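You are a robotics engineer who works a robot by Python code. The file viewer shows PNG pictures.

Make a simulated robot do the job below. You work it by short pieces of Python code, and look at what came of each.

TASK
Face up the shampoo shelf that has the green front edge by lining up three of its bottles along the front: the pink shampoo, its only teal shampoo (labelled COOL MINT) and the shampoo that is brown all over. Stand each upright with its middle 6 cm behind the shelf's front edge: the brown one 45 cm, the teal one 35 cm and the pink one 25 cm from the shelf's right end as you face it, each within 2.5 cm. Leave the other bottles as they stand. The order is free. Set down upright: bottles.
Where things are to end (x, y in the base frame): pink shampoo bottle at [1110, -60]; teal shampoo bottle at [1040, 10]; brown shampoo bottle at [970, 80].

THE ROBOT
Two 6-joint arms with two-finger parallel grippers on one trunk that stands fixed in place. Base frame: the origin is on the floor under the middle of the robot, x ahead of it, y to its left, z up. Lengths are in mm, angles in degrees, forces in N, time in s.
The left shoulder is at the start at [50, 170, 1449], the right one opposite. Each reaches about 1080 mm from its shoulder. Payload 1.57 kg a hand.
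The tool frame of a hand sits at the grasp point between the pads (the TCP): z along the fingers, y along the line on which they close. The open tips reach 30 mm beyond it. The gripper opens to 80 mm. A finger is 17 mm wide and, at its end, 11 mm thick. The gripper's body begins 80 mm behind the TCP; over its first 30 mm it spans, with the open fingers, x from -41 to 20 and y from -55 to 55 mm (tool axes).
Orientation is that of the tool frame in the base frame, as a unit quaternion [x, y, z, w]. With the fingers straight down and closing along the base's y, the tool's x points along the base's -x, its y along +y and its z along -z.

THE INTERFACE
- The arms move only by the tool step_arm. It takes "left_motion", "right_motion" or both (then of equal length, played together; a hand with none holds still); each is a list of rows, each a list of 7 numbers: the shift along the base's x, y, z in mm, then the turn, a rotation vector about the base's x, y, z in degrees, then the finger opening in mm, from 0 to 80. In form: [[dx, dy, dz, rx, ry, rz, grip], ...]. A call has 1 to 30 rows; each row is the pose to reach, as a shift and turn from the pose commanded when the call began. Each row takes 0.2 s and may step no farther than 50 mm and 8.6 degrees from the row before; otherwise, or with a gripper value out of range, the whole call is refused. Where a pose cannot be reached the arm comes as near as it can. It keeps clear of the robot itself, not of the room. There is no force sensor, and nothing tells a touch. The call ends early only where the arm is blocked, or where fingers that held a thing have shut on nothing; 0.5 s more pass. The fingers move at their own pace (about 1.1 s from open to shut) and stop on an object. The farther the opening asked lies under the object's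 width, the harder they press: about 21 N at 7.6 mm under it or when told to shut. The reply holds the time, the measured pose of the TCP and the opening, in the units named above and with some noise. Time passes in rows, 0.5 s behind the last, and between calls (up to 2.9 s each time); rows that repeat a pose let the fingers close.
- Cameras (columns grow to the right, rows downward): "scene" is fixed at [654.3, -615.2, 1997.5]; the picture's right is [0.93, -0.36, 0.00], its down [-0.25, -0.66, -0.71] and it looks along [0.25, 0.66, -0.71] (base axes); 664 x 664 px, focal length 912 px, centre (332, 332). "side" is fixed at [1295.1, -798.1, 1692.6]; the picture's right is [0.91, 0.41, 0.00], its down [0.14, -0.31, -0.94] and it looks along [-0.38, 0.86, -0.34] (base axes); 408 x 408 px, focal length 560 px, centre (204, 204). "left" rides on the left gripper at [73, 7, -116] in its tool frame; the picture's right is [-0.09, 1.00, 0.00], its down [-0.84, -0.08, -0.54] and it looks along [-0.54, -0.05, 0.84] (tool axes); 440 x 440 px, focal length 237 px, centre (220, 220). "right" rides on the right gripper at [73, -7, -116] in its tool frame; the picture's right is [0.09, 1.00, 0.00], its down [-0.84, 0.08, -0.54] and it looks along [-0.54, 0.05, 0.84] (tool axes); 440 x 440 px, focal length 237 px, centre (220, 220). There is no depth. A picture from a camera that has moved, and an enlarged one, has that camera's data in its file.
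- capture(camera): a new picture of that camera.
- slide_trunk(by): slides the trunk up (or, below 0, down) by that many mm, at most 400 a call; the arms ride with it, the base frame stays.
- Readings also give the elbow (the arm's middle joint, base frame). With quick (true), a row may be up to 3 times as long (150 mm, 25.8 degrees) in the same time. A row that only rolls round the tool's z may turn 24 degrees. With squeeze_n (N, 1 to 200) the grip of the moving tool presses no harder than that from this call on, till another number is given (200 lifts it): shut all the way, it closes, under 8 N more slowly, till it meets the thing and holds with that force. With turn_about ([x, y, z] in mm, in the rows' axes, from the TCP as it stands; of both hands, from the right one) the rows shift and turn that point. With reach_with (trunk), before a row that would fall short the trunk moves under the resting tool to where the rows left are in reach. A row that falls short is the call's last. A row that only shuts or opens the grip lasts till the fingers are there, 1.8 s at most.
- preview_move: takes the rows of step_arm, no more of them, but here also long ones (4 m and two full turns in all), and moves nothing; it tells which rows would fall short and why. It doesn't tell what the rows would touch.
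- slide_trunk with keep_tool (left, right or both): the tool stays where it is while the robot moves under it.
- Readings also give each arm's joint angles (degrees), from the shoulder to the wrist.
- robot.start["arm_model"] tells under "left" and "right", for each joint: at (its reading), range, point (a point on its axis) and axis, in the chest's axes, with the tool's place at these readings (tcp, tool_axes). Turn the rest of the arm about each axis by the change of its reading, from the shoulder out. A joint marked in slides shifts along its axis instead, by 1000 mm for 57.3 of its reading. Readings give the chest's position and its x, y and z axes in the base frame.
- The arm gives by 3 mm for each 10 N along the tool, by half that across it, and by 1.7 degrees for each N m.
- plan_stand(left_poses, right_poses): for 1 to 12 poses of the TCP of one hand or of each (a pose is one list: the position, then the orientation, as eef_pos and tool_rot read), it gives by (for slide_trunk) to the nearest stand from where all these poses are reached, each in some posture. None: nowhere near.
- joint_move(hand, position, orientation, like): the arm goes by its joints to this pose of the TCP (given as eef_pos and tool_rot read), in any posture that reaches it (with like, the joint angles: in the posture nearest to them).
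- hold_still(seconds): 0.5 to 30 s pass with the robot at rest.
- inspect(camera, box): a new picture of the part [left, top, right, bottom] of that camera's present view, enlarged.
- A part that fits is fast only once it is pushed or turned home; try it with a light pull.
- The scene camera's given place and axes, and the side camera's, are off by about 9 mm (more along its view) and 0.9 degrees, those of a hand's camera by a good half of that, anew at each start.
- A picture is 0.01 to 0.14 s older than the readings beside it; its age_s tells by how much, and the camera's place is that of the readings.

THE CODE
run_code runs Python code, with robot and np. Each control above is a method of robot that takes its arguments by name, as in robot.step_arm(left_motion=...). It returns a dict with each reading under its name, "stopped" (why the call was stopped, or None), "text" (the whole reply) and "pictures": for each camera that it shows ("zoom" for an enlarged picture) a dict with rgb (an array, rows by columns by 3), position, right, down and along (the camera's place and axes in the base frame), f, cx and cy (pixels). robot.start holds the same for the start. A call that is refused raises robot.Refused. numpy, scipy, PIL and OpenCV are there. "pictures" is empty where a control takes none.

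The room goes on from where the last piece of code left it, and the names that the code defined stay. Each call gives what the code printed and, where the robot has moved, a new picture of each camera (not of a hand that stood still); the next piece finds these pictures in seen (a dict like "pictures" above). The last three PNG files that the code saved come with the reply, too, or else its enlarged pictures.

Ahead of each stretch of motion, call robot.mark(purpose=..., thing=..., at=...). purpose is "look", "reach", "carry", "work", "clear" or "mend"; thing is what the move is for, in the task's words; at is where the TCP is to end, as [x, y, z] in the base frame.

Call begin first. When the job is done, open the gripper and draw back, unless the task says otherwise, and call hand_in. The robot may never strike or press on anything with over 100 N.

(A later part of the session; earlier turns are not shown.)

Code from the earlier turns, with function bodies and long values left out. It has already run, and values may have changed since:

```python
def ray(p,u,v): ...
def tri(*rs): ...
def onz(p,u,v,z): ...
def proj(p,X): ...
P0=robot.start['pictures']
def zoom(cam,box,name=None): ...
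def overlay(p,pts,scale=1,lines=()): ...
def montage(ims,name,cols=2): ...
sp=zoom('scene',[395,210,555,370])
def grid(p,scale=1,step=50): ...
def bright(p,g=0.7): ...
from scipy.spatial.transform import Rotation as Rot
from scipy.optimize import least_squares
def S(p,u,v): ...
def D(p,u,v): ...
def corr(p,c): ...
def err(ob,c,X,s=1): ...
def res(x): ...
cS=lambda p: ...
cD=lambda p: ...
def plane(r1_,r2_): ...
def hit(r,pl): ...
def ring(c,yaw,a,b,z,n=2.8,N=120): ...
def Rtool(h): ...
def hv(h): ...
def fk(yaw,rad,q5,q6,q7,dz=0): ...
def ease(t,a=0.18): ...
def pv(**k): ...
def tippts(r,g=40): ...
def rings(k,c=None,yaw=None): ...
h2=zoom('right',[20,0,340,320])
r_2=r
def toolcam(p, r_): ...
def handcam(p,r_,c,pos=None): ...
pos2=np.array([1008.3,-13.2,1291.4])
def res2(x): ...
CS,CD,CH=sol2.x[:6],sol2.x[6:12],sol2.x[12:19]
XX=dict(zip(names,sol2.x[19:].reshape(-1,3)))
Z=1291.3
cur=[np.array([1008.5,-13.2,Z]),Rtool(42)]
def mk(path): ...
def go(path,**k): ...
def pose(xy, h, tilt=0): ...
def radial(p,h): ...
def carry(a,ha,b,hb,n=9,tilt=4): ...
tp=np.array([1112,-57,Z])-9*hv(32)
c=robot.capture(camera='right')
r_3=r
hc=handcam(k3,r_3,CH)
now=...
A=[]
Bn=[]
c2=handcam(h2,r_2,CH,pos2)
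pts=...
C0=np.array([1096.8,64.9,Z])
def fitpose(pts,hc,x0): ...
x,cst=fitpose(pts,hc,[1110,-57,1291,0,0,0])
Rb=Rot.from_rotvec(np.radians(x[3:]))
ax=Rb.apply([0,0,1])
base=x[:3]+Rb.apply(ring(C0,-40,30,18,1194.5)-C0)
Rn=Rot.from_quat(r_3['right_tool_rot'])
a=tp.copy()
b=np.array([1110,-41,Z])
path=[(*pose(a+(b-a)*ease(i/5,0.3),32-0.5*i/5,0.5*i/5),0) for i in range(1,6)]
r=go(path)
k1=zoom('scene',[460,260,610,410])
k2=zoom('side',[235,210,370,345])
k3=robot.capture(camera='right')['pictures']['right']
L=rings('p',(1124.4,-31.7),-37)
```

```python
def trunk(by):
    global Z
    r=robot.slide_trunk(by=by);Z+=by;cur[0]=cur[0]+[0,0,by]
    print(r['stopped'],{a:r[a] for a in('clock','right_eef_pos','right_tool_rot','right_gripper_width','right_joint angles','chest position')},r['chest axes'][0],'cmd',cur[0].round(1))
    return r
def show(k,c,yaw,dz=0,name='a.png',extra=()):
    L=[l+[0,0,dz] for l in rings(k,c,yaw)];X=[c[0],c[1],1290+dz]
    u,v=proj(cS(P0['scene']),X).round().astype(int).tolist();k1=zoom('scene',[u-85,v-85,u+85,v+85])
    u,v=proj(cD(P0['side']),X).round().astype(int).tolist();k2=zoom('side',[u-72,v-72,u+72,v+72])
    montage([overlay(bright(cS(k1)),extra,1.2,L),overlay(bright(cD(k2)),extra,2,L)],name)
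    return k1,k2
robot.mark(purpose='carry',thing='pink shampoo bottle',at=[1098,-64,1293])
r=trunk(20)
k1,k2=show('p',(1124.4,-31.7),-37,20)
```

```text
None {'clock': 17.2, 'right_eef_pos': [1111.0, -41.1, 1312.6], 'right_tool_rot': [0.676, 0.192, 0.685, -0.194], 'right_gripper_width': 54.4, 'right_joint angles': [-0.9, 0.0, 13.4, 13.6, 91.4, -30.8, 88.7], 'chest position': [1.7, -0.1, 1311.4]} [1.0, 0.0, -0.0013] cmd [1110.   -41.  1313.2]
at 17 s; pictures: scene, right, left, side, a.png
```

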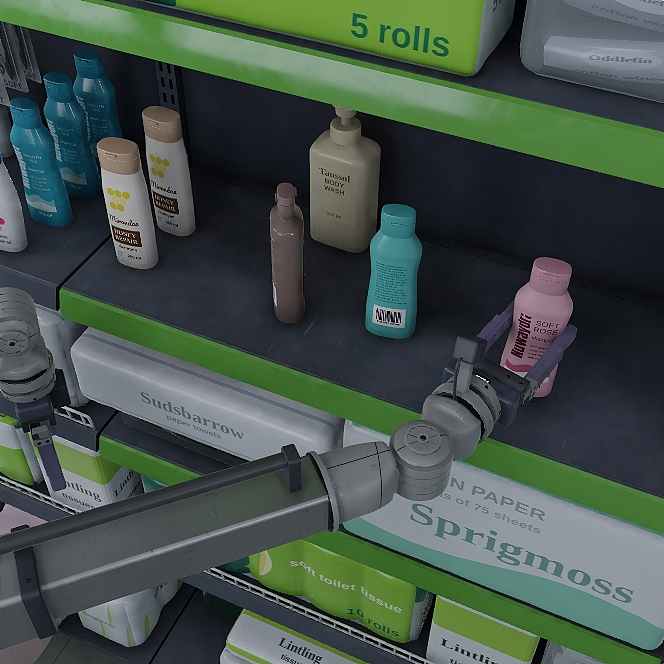

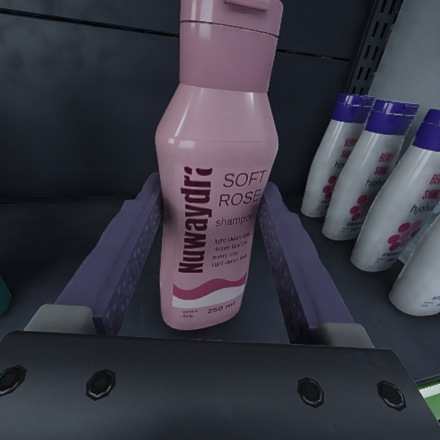

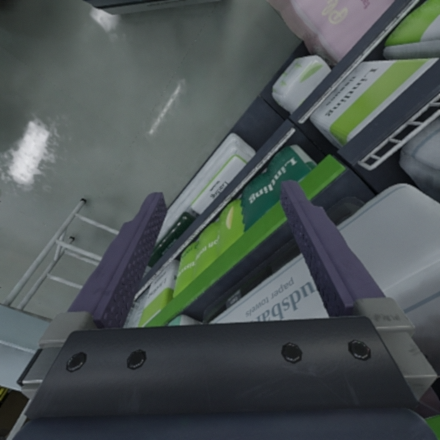

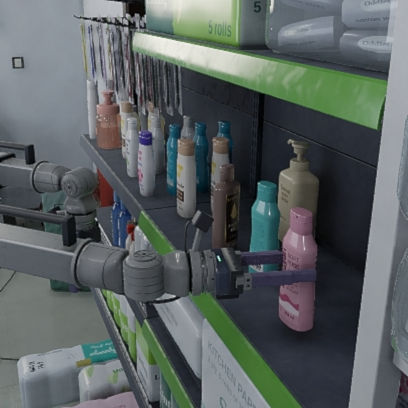

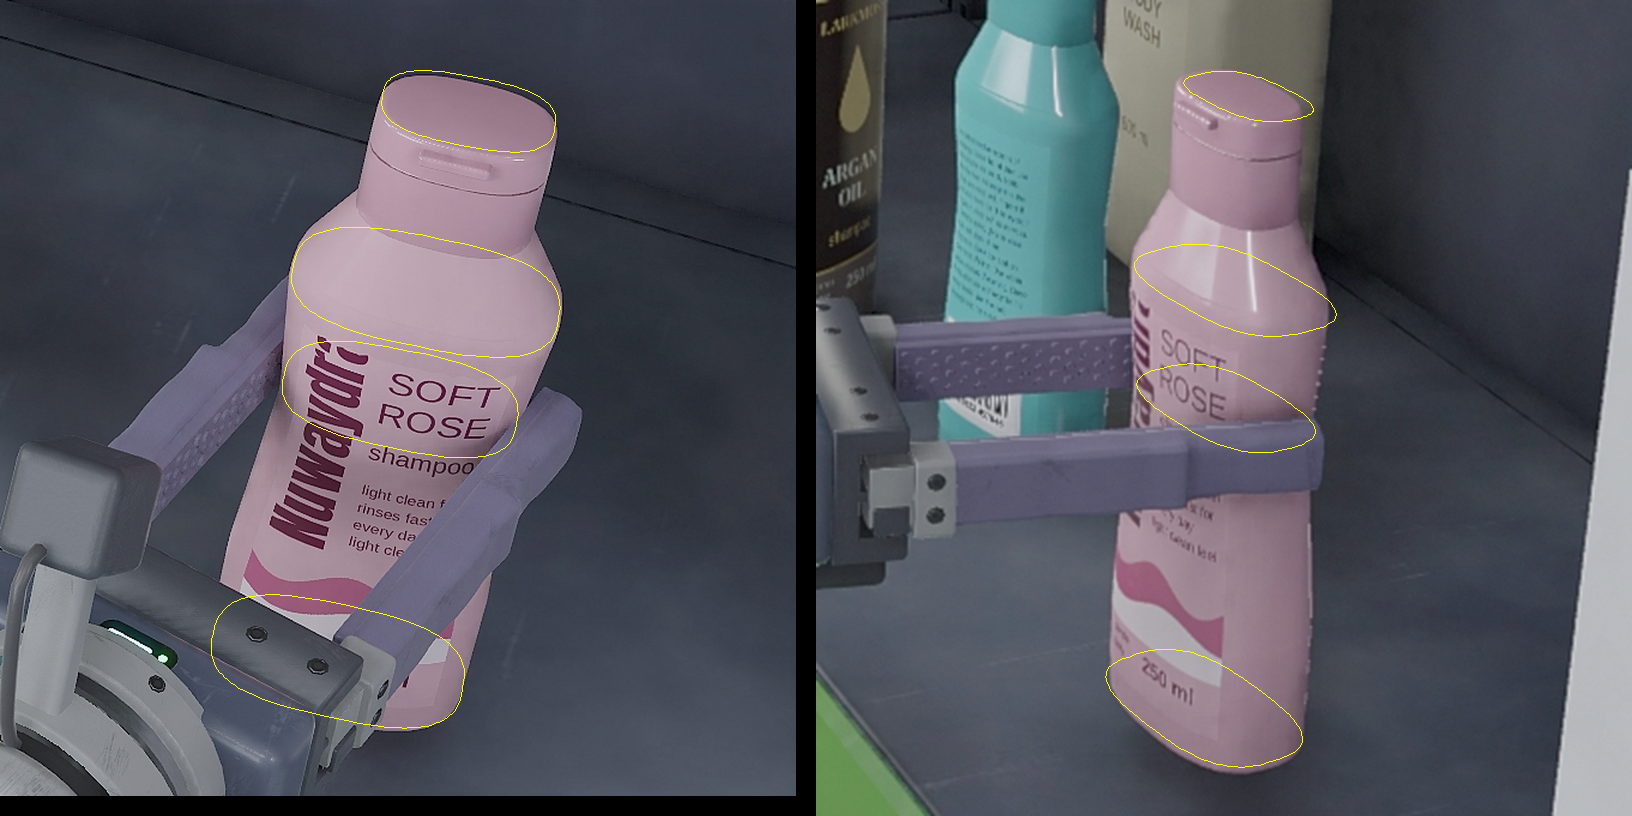

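```python
a=np.array([1110,-41,Z]);b=np.array([1112,-57,Z])-16.7*hv(22.5)
path=[]
for i in range(1,6):
    e=ease(i/5,0.35);path.append((*pose(a+(b-a)*e,31.5-8*e,0.5*(1-e)),0))
r=go(path)
k1,k2=show('p',(1112,-57),-45,17)
```

```text
None {'clock': 18.5, 'right_eef_pos': [1096.5, -64.1, 1312.3], 'right_tool_rot': [0.69, 0.143, 0.694, -0.144], 'right_gripper_width': 54.4, 'right_joint angles': [-1.3, 0.0, 12.6, 12.8, 90.9, -22.2, 89.1], 'chest position': [1.5, -0.1, 1311.4]} cmd [1096.6  -63.4 1311.3]
at 19 s; pictures: scene, right, side, a.png
```

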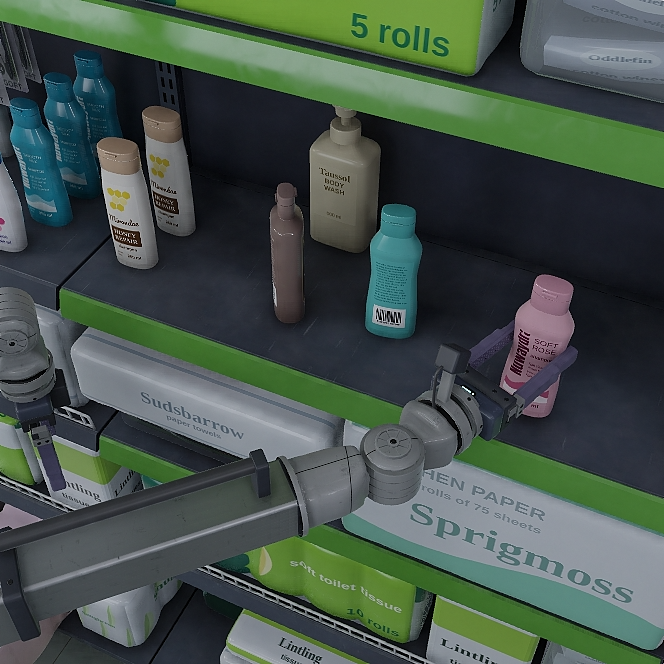

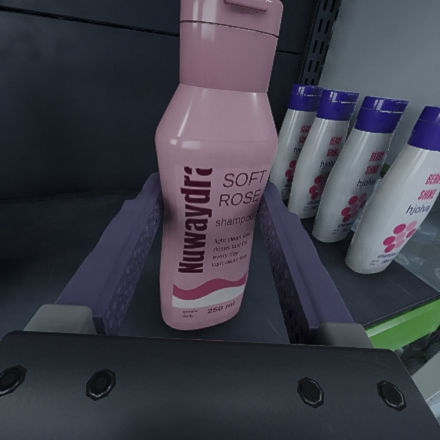

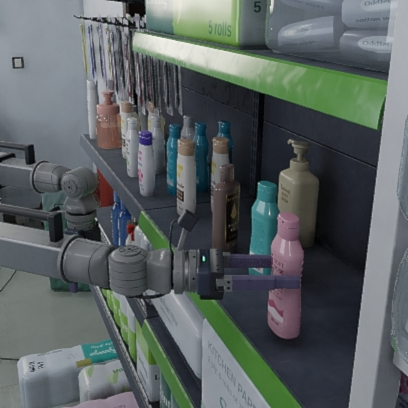

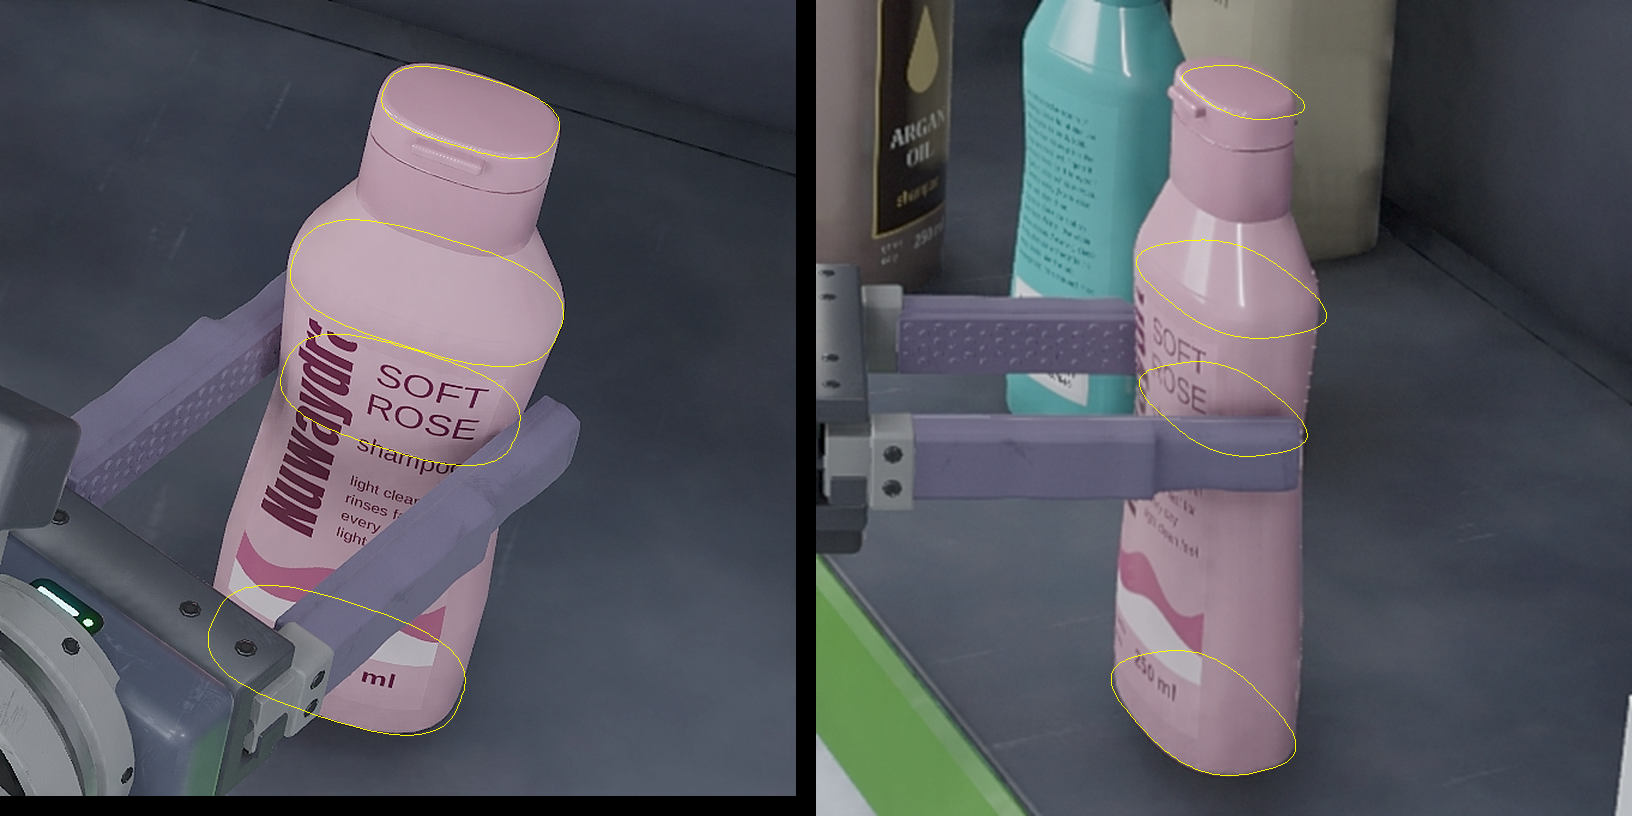

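```python
r=trunk(-19)
k1,k2=show('p',(1112,-57),-45,0)
```

```text
None {'clock': 19.4, 'right_eef_pos': [1097.0, -63.6, 1294.7], 'right_tool_rot': [0.69, 0.145, 0.695, -0.144], 'right_gripper_width': 54.6, 'right_joint angles': [-1.3, 0.0, 12.6, 12.8, 90.8, -22.2, 89.2], 'chest position': [0.3, 0.3, 1292.5]} [1.0, 0.0, -0.0007] cmd [1096.6  -63.4 1292.3]
at 19 s; pictures: scene, right, left, side, a.png
```

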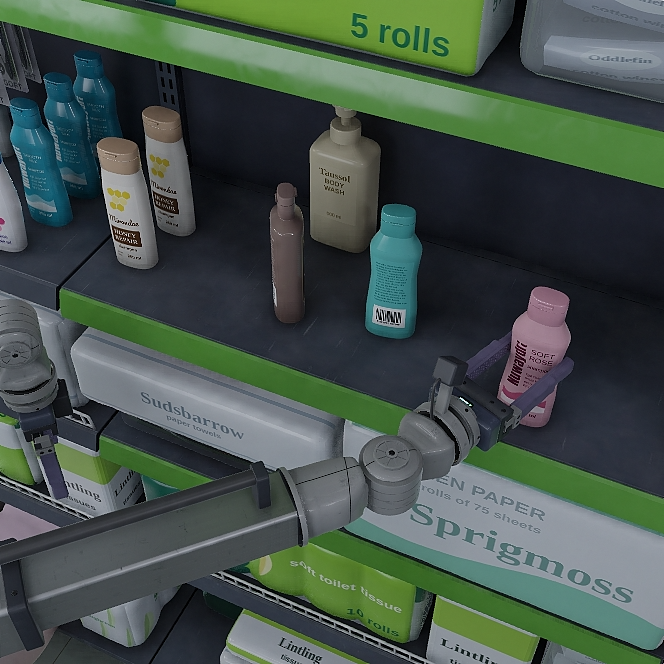

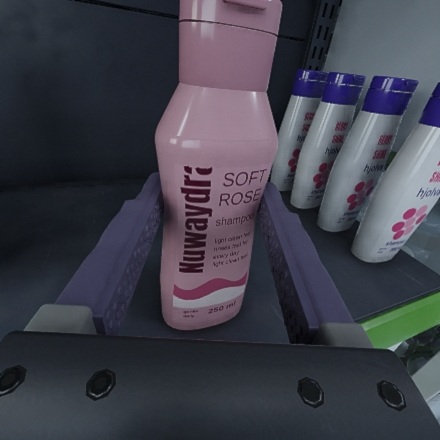

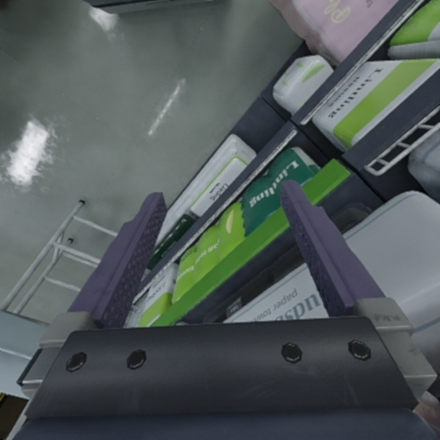

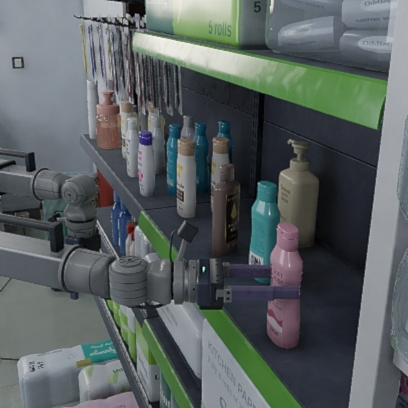

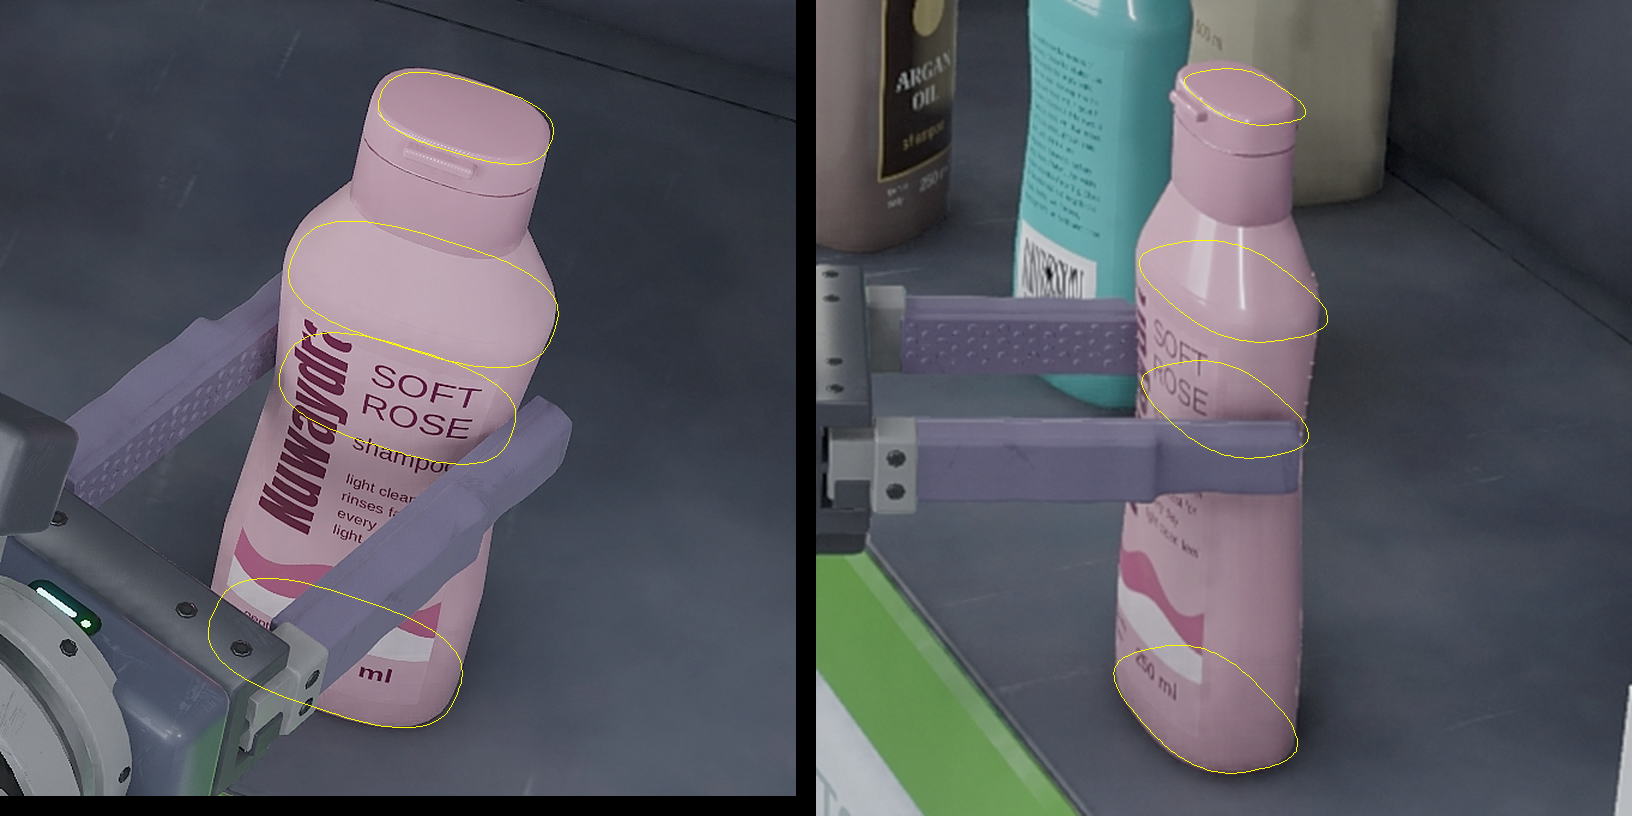

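```python
from scipy.spatial import cKDTree
def handpts(p,h,g=80):
    f=hv(h)[:2];l=hv(h+90)[:2];P=[]
    for s in(-1,1):
        for z in np.arange(-80,31,5):
            for y in (g/2,g/2+(11 if z>0 else 16)): P.append(p[:2]+f*z+l*s*y)
    for z in np.arange(-270,-74,5):
        for y in np.linspace(-62,62,15): P.append(p[:2]+f*z+l*y)
    return np.array(P)
OB={'p':((1111,-56),-45),'t':((1019.5,126.8),-34.5),'b':((909.8,207.4),72),'w':((1028,320),-45),'h':((745,369),-45),'e':((1222,-180),-45)}
def clear(path,skip=()):
    out={}
    for k,(c,yw) in OB.items():
        if k in skip: continue
        T=cKDTree(ring(c,yw,*((48,30) if k=='w' else (30.5,19.5)),0)[:,:2]);m=[]
        for p,R,g in path:
            z=R.apply([0,0,1]);m.append(T.query(handpts(p,np.degrees(np.arctan2(z[1],z[0])),max(g,40)))[0].min())
        out[k]=round(min(m),1)
    return out
def bez(P,t): return (1-t)**3*P[0]+3*(1-t)**2*t*P[1]+3*(1-t)*t*t*P[2]+t**3*P[3]
def transfer(a,ha,b,hb,back=45,k1=70,k2=60,n=13,fin=0):
    a1=a-back*hv(ha);b1=b-fin*hv(hb);P=[a1,a1-k1*hv(ha),b1-k2*hv(hb),b1]
    pts=[a+(a1-a)*t for t in np.linspace(0,1,20)[:-1]];hs=[ha]*19
    for t in np.linspace(0,1,100): pts.append(bez(P,t));hs.append(ha+(hb-ha)*ease(t,0.3))
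    if fin: pts.append(b);hs.append(hb)
    pts=np.array(pts);s=np.r_[0,np.cumsum(np.linalg.norm(np.diff(pts,axis=0),axis=1))]
    path=[]
    for i in range(1,n+1):
        si=s[-1]*ease(i/n,0.25)
        path.append((*pose([np.interp(si,s,pts[:,0]),np.interp(si,s,pts[:,1])],np.interp(si,s,hs)),80))
    return path
ct=np.array([1019.5,126.8,Z]);a=cur[0].copy()
path=transfer(a,23.5,ct-75*hv(55.5),55.5)
cl=clear(transfer(a,23.5,ct-75*hv(55.5),55.5,n=60));print(cl,[p[0][:2].round().tolist() for p in path])
assert min(cl.values())>6
robot.mark(purpose='clear',thing='pink shampoo bottle',at=a.round().tolist())
r=go([(cur[0],cur[1],80)])
assert r['right_gripper_width']>75
robot.mark(purpose='reach',thing='teal shampoo bottle',at=ct.round().tolist())
r=go(path)
k3=robot.capture(camera='right')['pictures']['right']
overlay(bright(handcam(k3,r,CH,cur[0])),[],2.2,rings('t')).save('b.png')
k1,k2=show('p',(1112,-57),-45,0)
```

```text
{'p': np.float64(8.5), 't': np.float64(33.9), 'b': np.float64(70.6), 'w': np.float64(179.2), 'h': np.float64(294.3), 'e': np.float64(82.3)} [[1093.0, -65.0], [1082.0, -70.0], [1064.0, -78.0], [1040.0, -85.0], [1015.0, -80.0], [996.0, -63.0], [982.0, -42.0], [972.0, -19.0], [967.0, 6.0], [966.0, 32.0], [970.0, 51.0], [975.0, 62.0], [977.0, 65.0]]
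None {'clock': 20.4, 'right_eef_pos': [1096.4, -63.3, 1292.4], 'right_tool_rot': [0.692, 0.145, 0.692, -0.145], 'right_gripper_width': 79.5, 'right_joint angles': [-1.2, 0.0, 12.6, 12.8, 90.1, -22.3, 89.8], 'chest position': [0.4, 0.3, 1292.4]} cmd [1096.6  -63.4 1292.3]
None {'clock': 24.1, 'right_eef_pos': [977.2, 64.4, 1291.4], 'right_tool_rot': [0.626, 0.328, 0.626, -0.33], 'right_gripper_width': 79.5, 'right_joint angles': [-3.8, 0.0, 11.4, 11.6, 90.1, -51.5, 90.0], 'chest position': [0.8, -0.4, 1292.5]} cmd [ 977.    65.  1292.3]
at 24 s; pictures: scene, right, side, b.png, a.png
```

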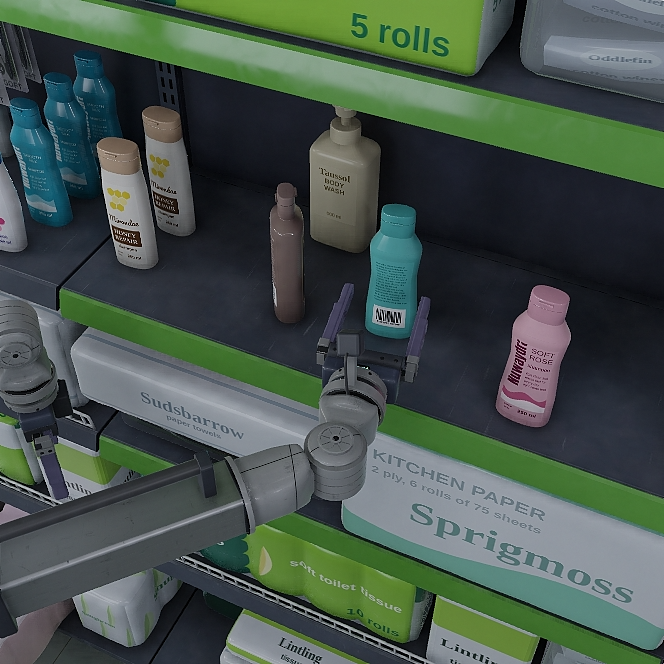

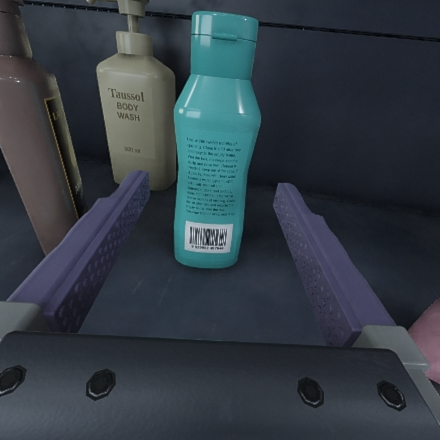

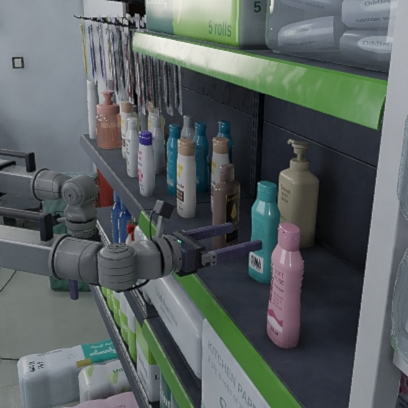

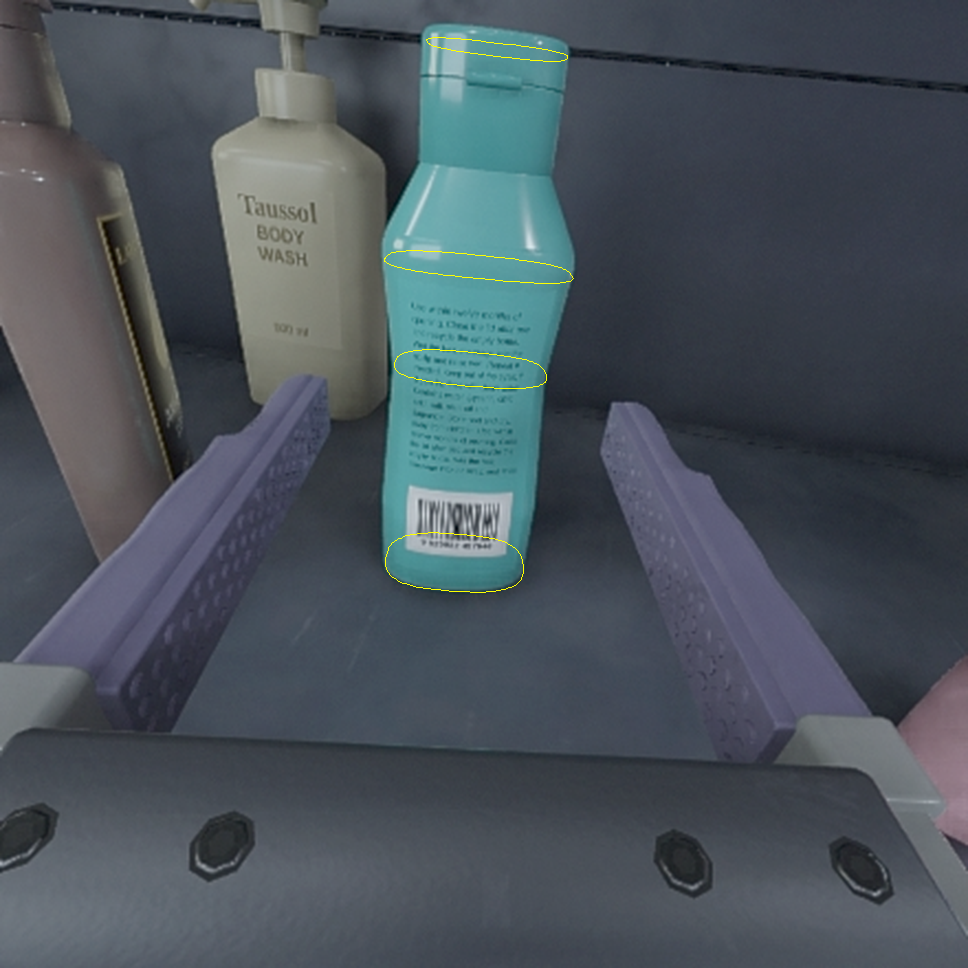

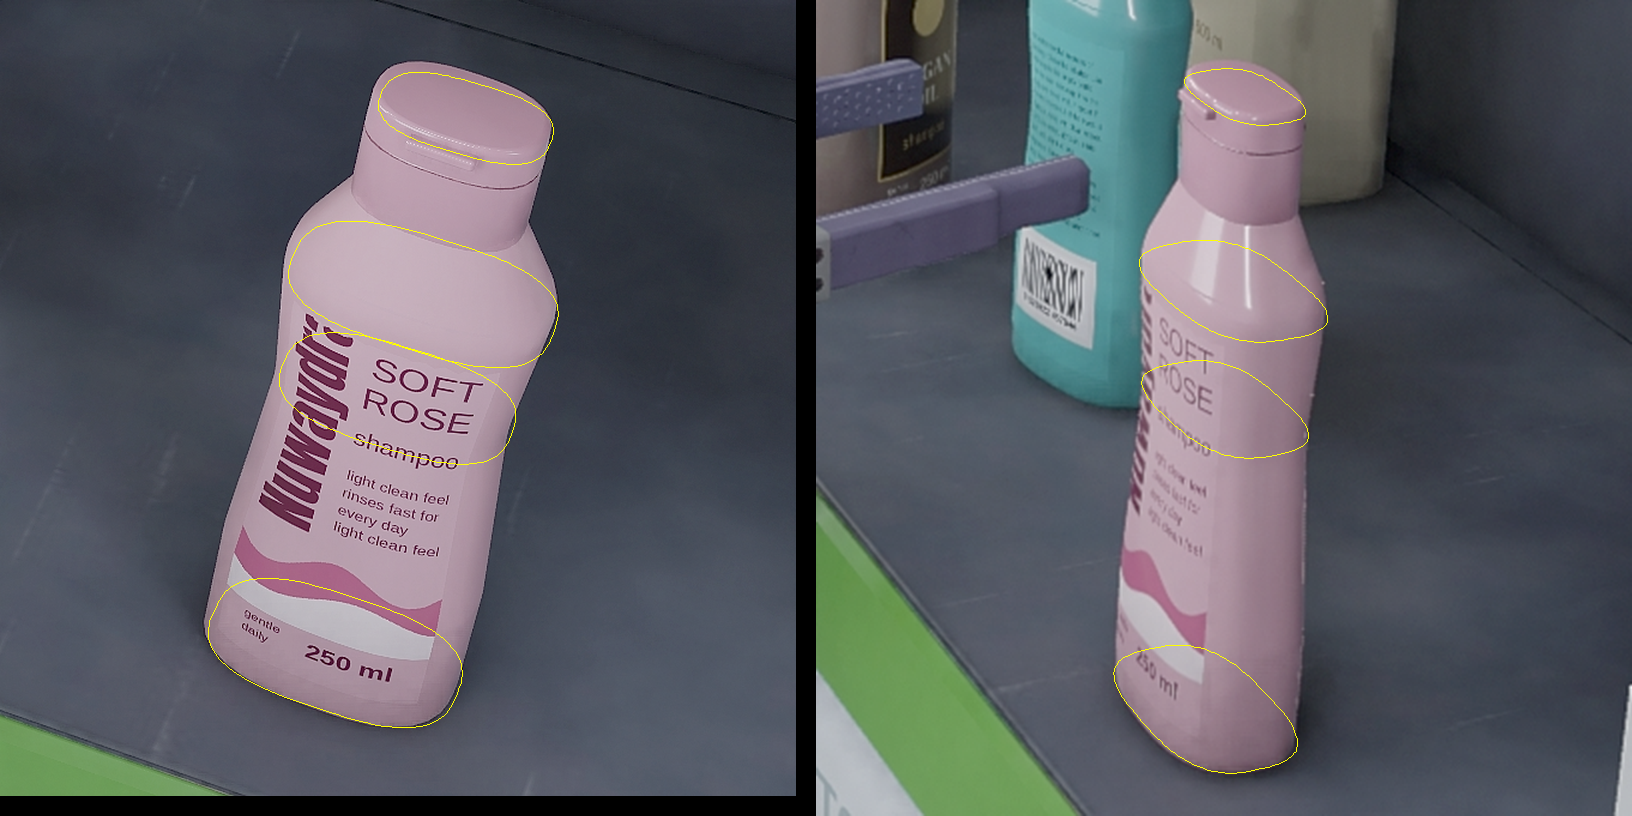

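```python
OB['p']=((1112,-55),-45)
a=cur[0].copy()
path=[(*pose(a+(ct-a)*ease(i/5,0.35),55.5),80) for i in range(1,6)]
print(clear(path))
r=go(path+[(*pose(ct,55.5),0)])
assert 50<r['right_gripper_width']<60
robot.mark(purpose='carry',thing='teal shampoo bottle',at=[1042,13,1292])
r=trunk(30)
k1,k2=show('t',ct[:2],-34.5,30)
```

```text
{'p': np.float64(86.5), 't': np.float64(9.5), 'b': np.float64(57.9), 'w': np.float64(105.4), 'h': np.float64(280.0), 'e': np.float64(248.0)}
None {'clock': 26.6, 'right_eef_pos': [1019.7, 127.4, 1292.2], 'right_tool_rot': [0.626, 0.328, 0.627, -0.328], 'right_gripper_width': 57.1, 'right_joint angles': [-7.7, 0.0, 12.8, 13.0, 90.0, -47.7, 90.0], 'chest position': [0.7, -0.3, 1292.5]} cmd [1019.5  126.8 1292.3]
None {'clock': 27.7, 'right_eef_pos': [1020.5, 126.5, 1320.3], 'right_tool_rot': [0.627, 0.328, 0.625, -0.329], 'right_gripper_width': 57.1, 'right_joint angles': [-7.8, 0.0, 12.8, 13.0, 89.9, -47.6, 90.2], 'chest position': [1.0, 0.7, 1321.5]} [1.0, 0.0, -0.0012] cmd [1019.5  126.8 1322.3]
at 28 s; pictures: scene, right, left, side, a.png
```

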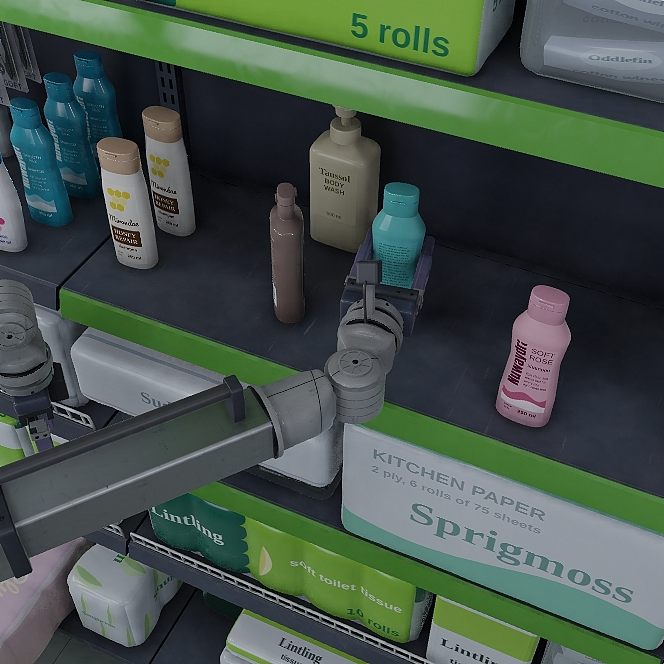

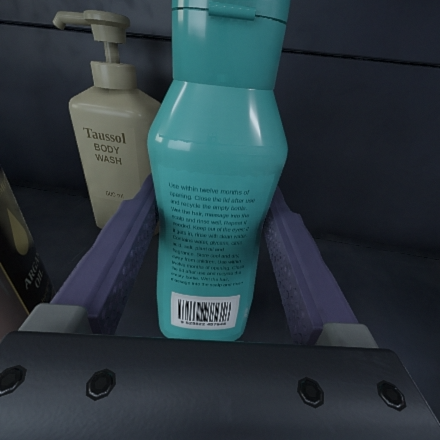

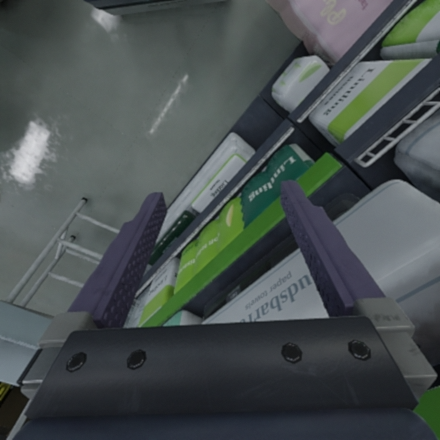

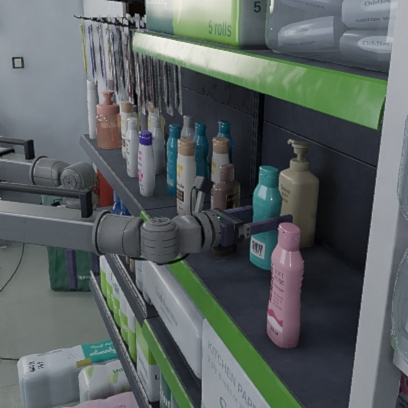

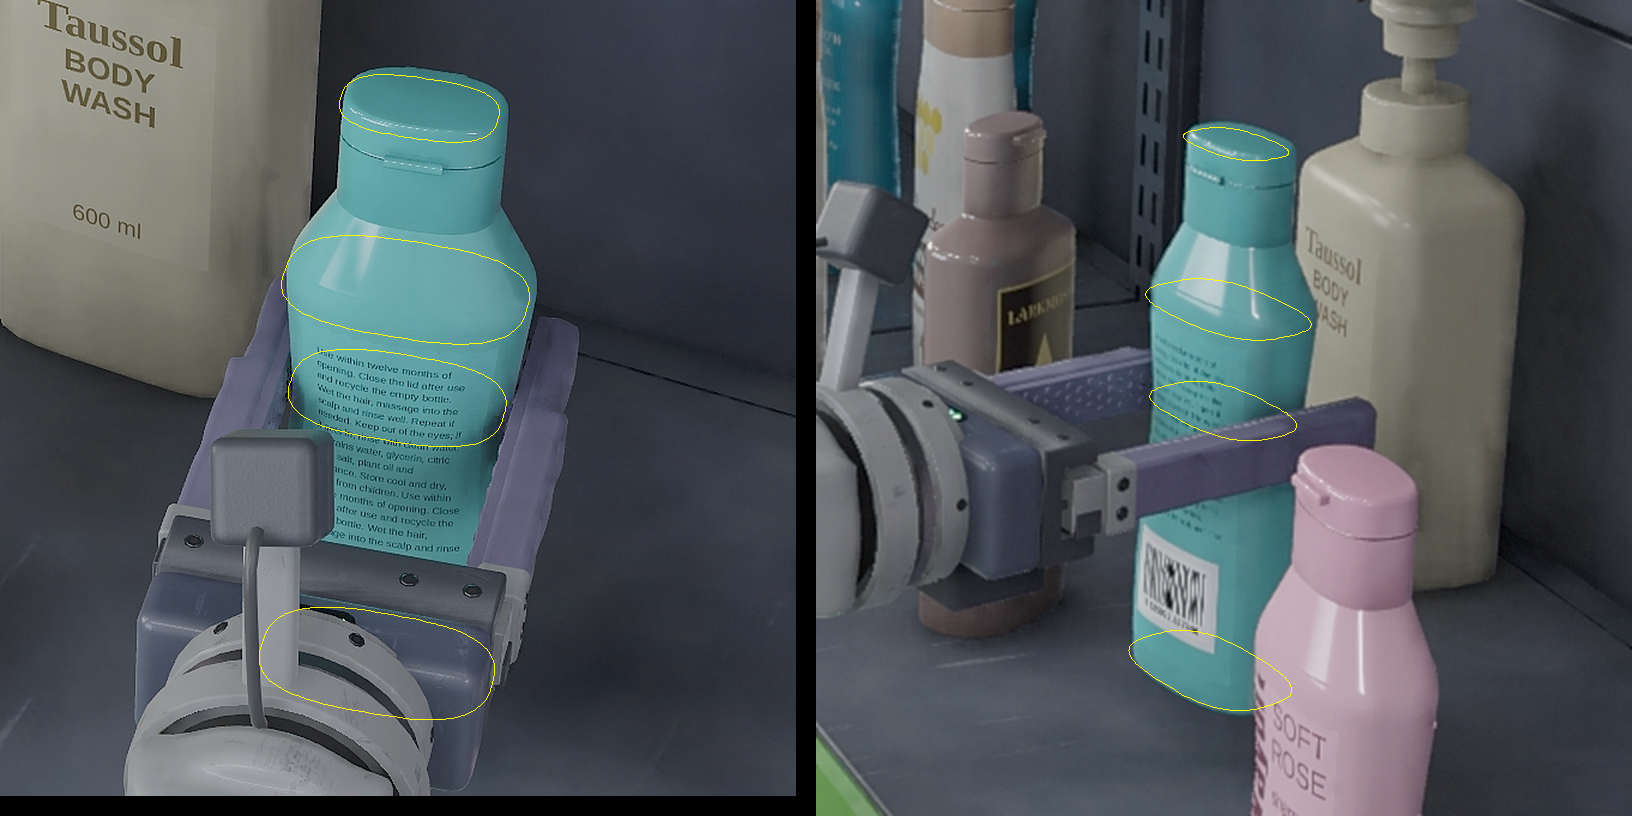

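```python
a=cur[0].copy();b=np.array([1040.5,14,Z])
path=[]
for i in range(1,10):
    e=ease(i/9,0.4);path.append((*pose(a+(b-a)*e,55.5-10.5*e),0))
cl=clear([(p,R,58) for p,R,g in path],skip='t');print(cl);assert min(cl.values())>15
r=go(path)
k1,k2=show('t',(1041.5,14),-45,29)
```

```text
{'p': np.float64(23.9), 'b': np.float64(71.0), 'w': np.float64(110.7), 'h': np.float64(293.2), 'e': np.float64(183.4)}
None {'clock': 30.5, 'right_eef_pos': [1040.1, 14.6, 1323.0], 'right_tool_rot': [0.653, 0.27, 0.654, -0.271], 'right_gripper_width': 57.1, 'right_joint angles': [-2.0, 0.0, 12.3, 12.5, 90.2, -42.9, 89.8], 'chest position': [0.9, 0.5, 1321.5]} cmd [1040.5   14.  1322.3]
at 31 s; pictures: scene, right, side, a.png
```

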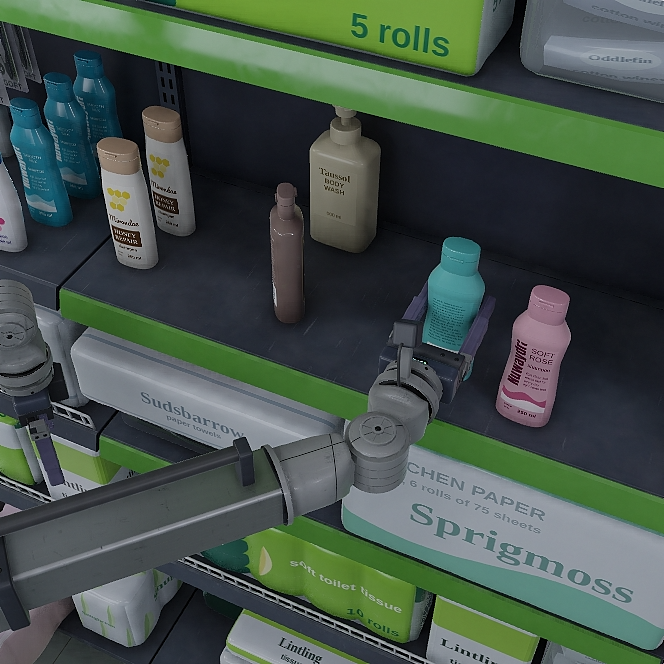

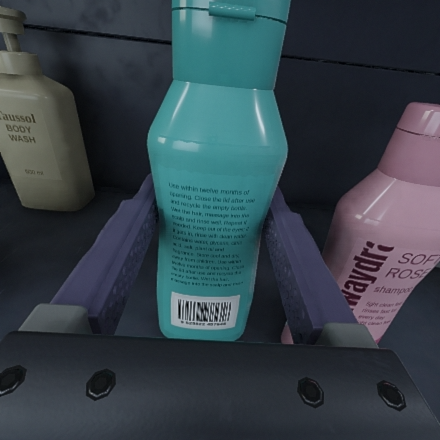

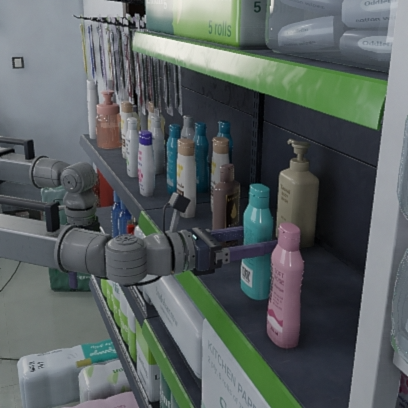

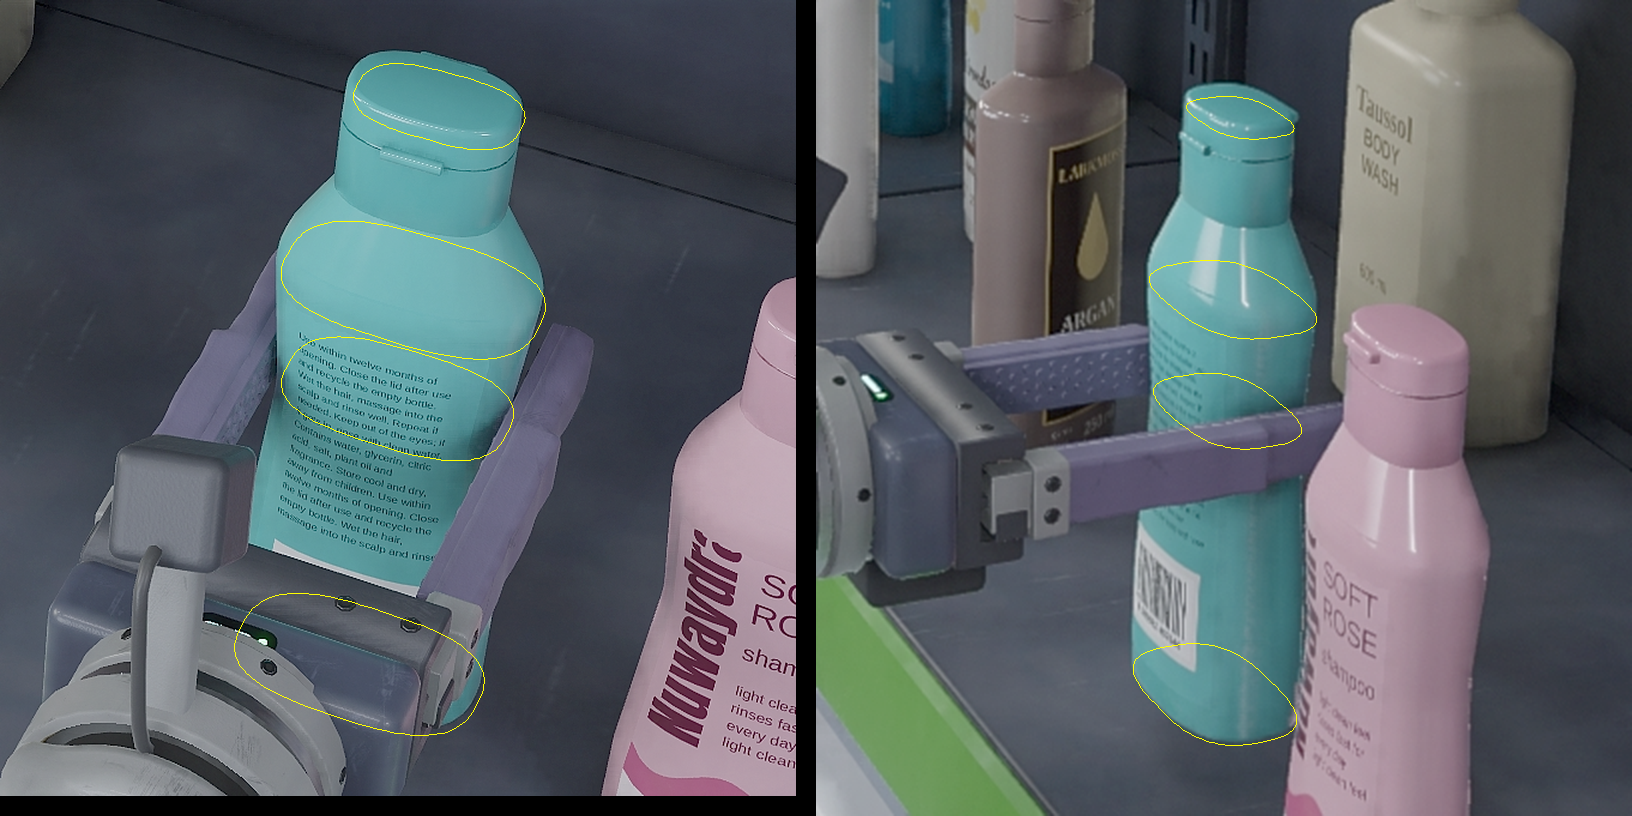

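```python
r=trunk(-31)
k1,k2=show('t',(1041,14.5),-45,0)
```

```text
None {'clock': 31.6, 'right_eef_pos': [1039.3, 14.3, 1292.0], 'right_tool_rot': [0.653, 0.269, 0.654, -0.271], 'right_gripper_width': 57.1, 'right_joint angles': [-2.0, 0.0, 12.3, 12.5, 90.3, -42.9, 89.8], 'chest position': [0.6, 0.1, 1290.7]} [1.0, 0.0, -0.0008] cmd [1040.5   14.  1291.3]
at 32 s; pictures: scene, right, left, side, a.png
```

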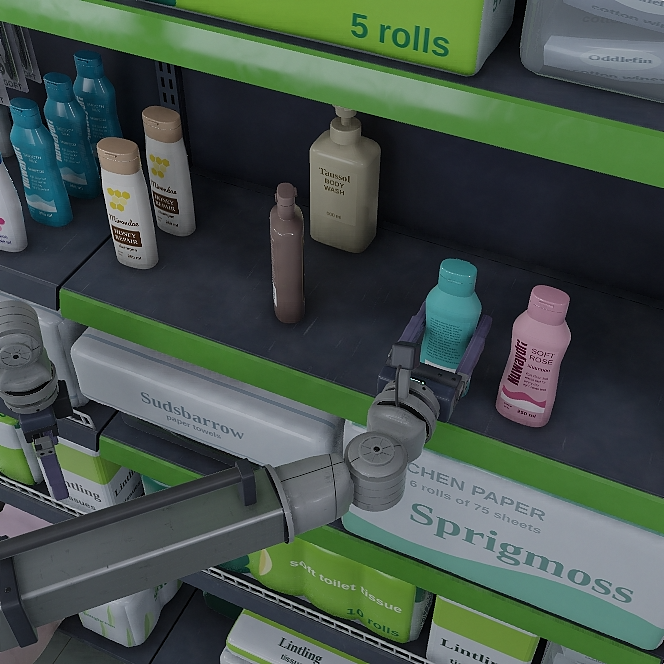

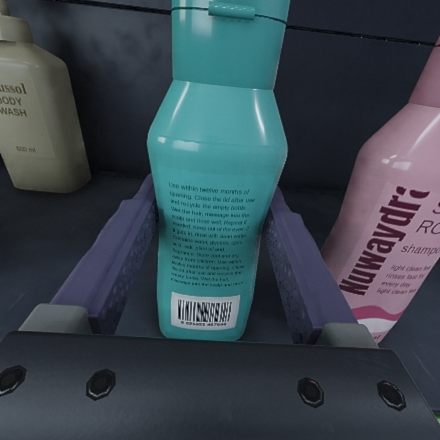

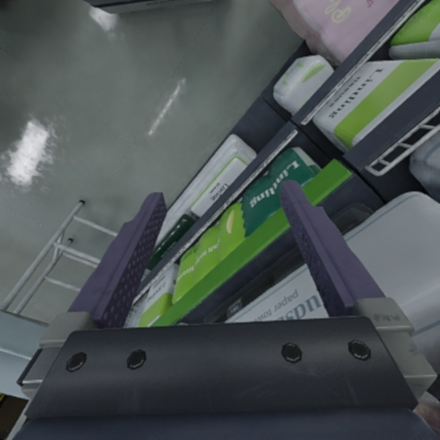

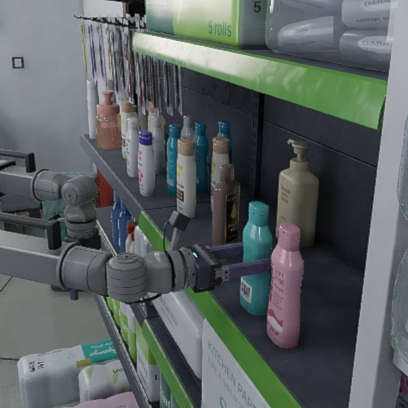

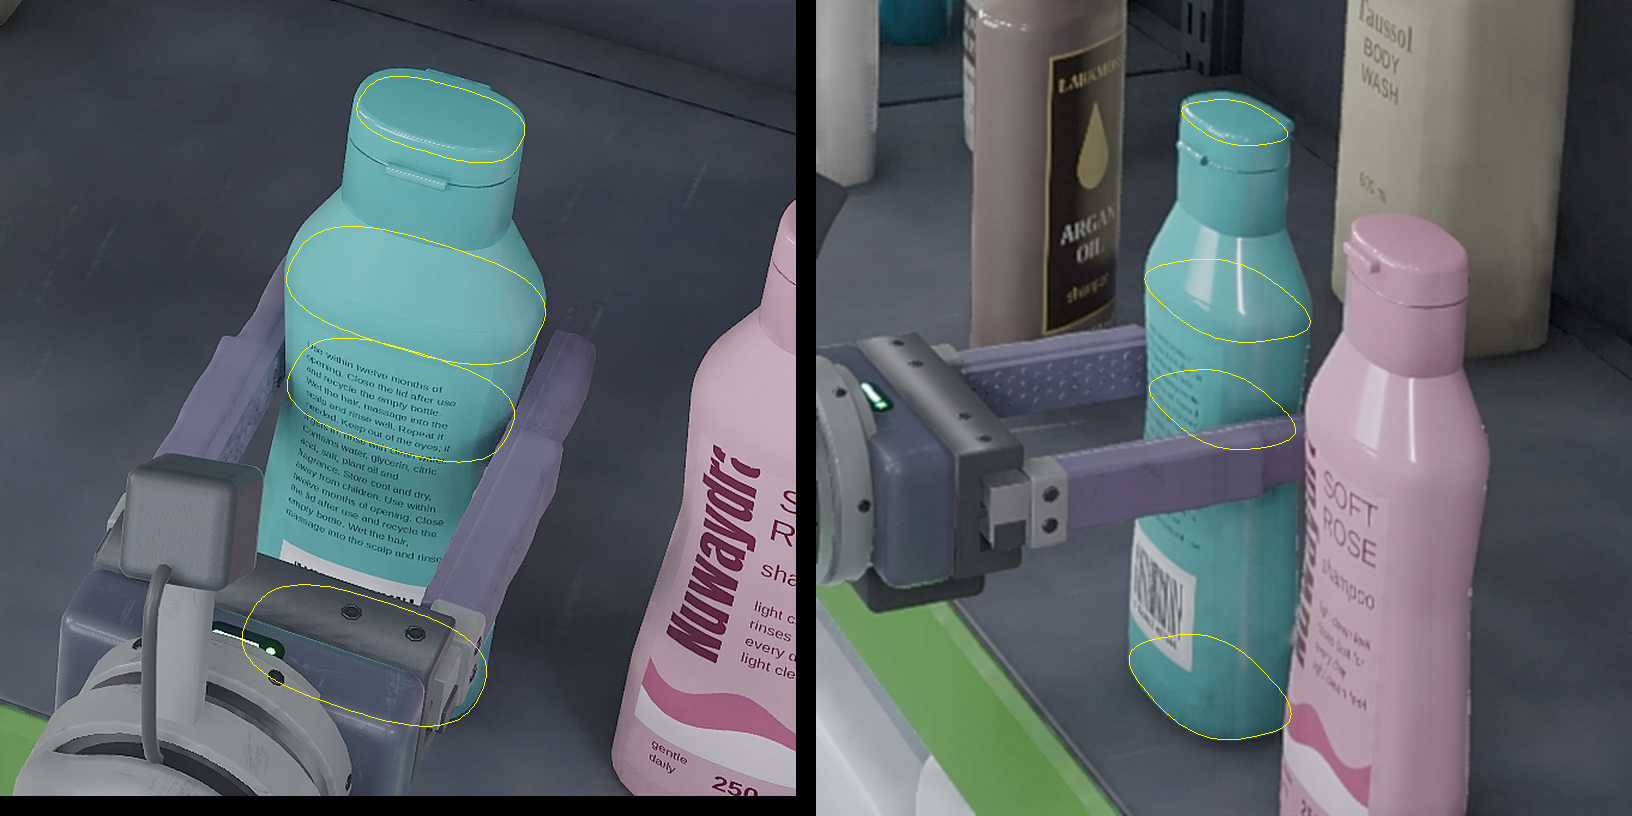

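```python
OB['t']=((1041,14.5),-45)
cb=np.array([909.8,207.4,Z]);a=cur[0].copy()
kw=dict(back=55,k1=60,k2=50)
path=transfer(a,45,cb-85*hv(72),72,n=14,**kw)
cl=clear(transfer(a,45,cb-85*hv(72),72,n=60,**kw));print(cl,[p[0][:2].round().tolist() for p in path])
assert min(cl.values())>6
robot.mark(purpose='clear',thing='teal shampoo bottle',at=a.round().tolist())
r=go([(cur[0],cur[1],80)])
assert r['right_gripper_width']>75
robot.mark(purpose='reach',thing='brown shampoo bottle',at=cb.round().tolist())
r=go(path)
k3=robot.capture(camera='right')['pictures']['right']
overlay(bright(handcam(k3,r,CH,cur[0])),[],2.2,rings('b')).save('b.png')
k1,k2=show('t',(1041,14.5),-45,0)
```

```text
{'p': np.float64(12.9), 't': np.float64(9.5), 'b': np.float64(39.2), 'w': np.float64(166.1), 'h': np.float64(191.1), 'e': np.float64(179.0)} [[1038.0, 11.0], [1030.0, 3.0], [1017.0, -10.0], [998.0, -28.0], [973.0, -31.0], [951.0, -17.0], [933.0, 2.0], [917.0, 23.0], [904.0, 45.0], [892.0, 69.0], [885.0, 93.0], [882.0, 112.0], [883.0, 123.0], [884.0, 127.0]]
None {'clock': 32.6, 'right_eef_pos': [1039.9, 12.6, 1291.6], 'right_tool_rot': [0.653, 0.269, 0.654, -0.272], 'right_gripper_width': 80.1, 'right_joint angles': [-2.0, 0.0, 12.3, 12.5, 90.2, -43.0, 90.0], 'chest position': [0.6, 0.1, 1290.6]} cmd [1040.5   14.  1291.3]
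None {'clock': 35.9, 'right_eef_pos': [882.3, 126.3, 1290.5], 'right_tool_rot': [0.573, 0.415, 0.573, -0.414], 'right_gripper_width': 80.1, 'right_joint angles': [-6.5, 0.0, 10.5, 10.6, 89.9, -65.5, 90.0], 'chest position': [0.5, 0.2, 1290.6]} cmd [ 883.5  126.6 1291.3]
at 36 s; pictures: scene, right, side, b.png, a.png
```

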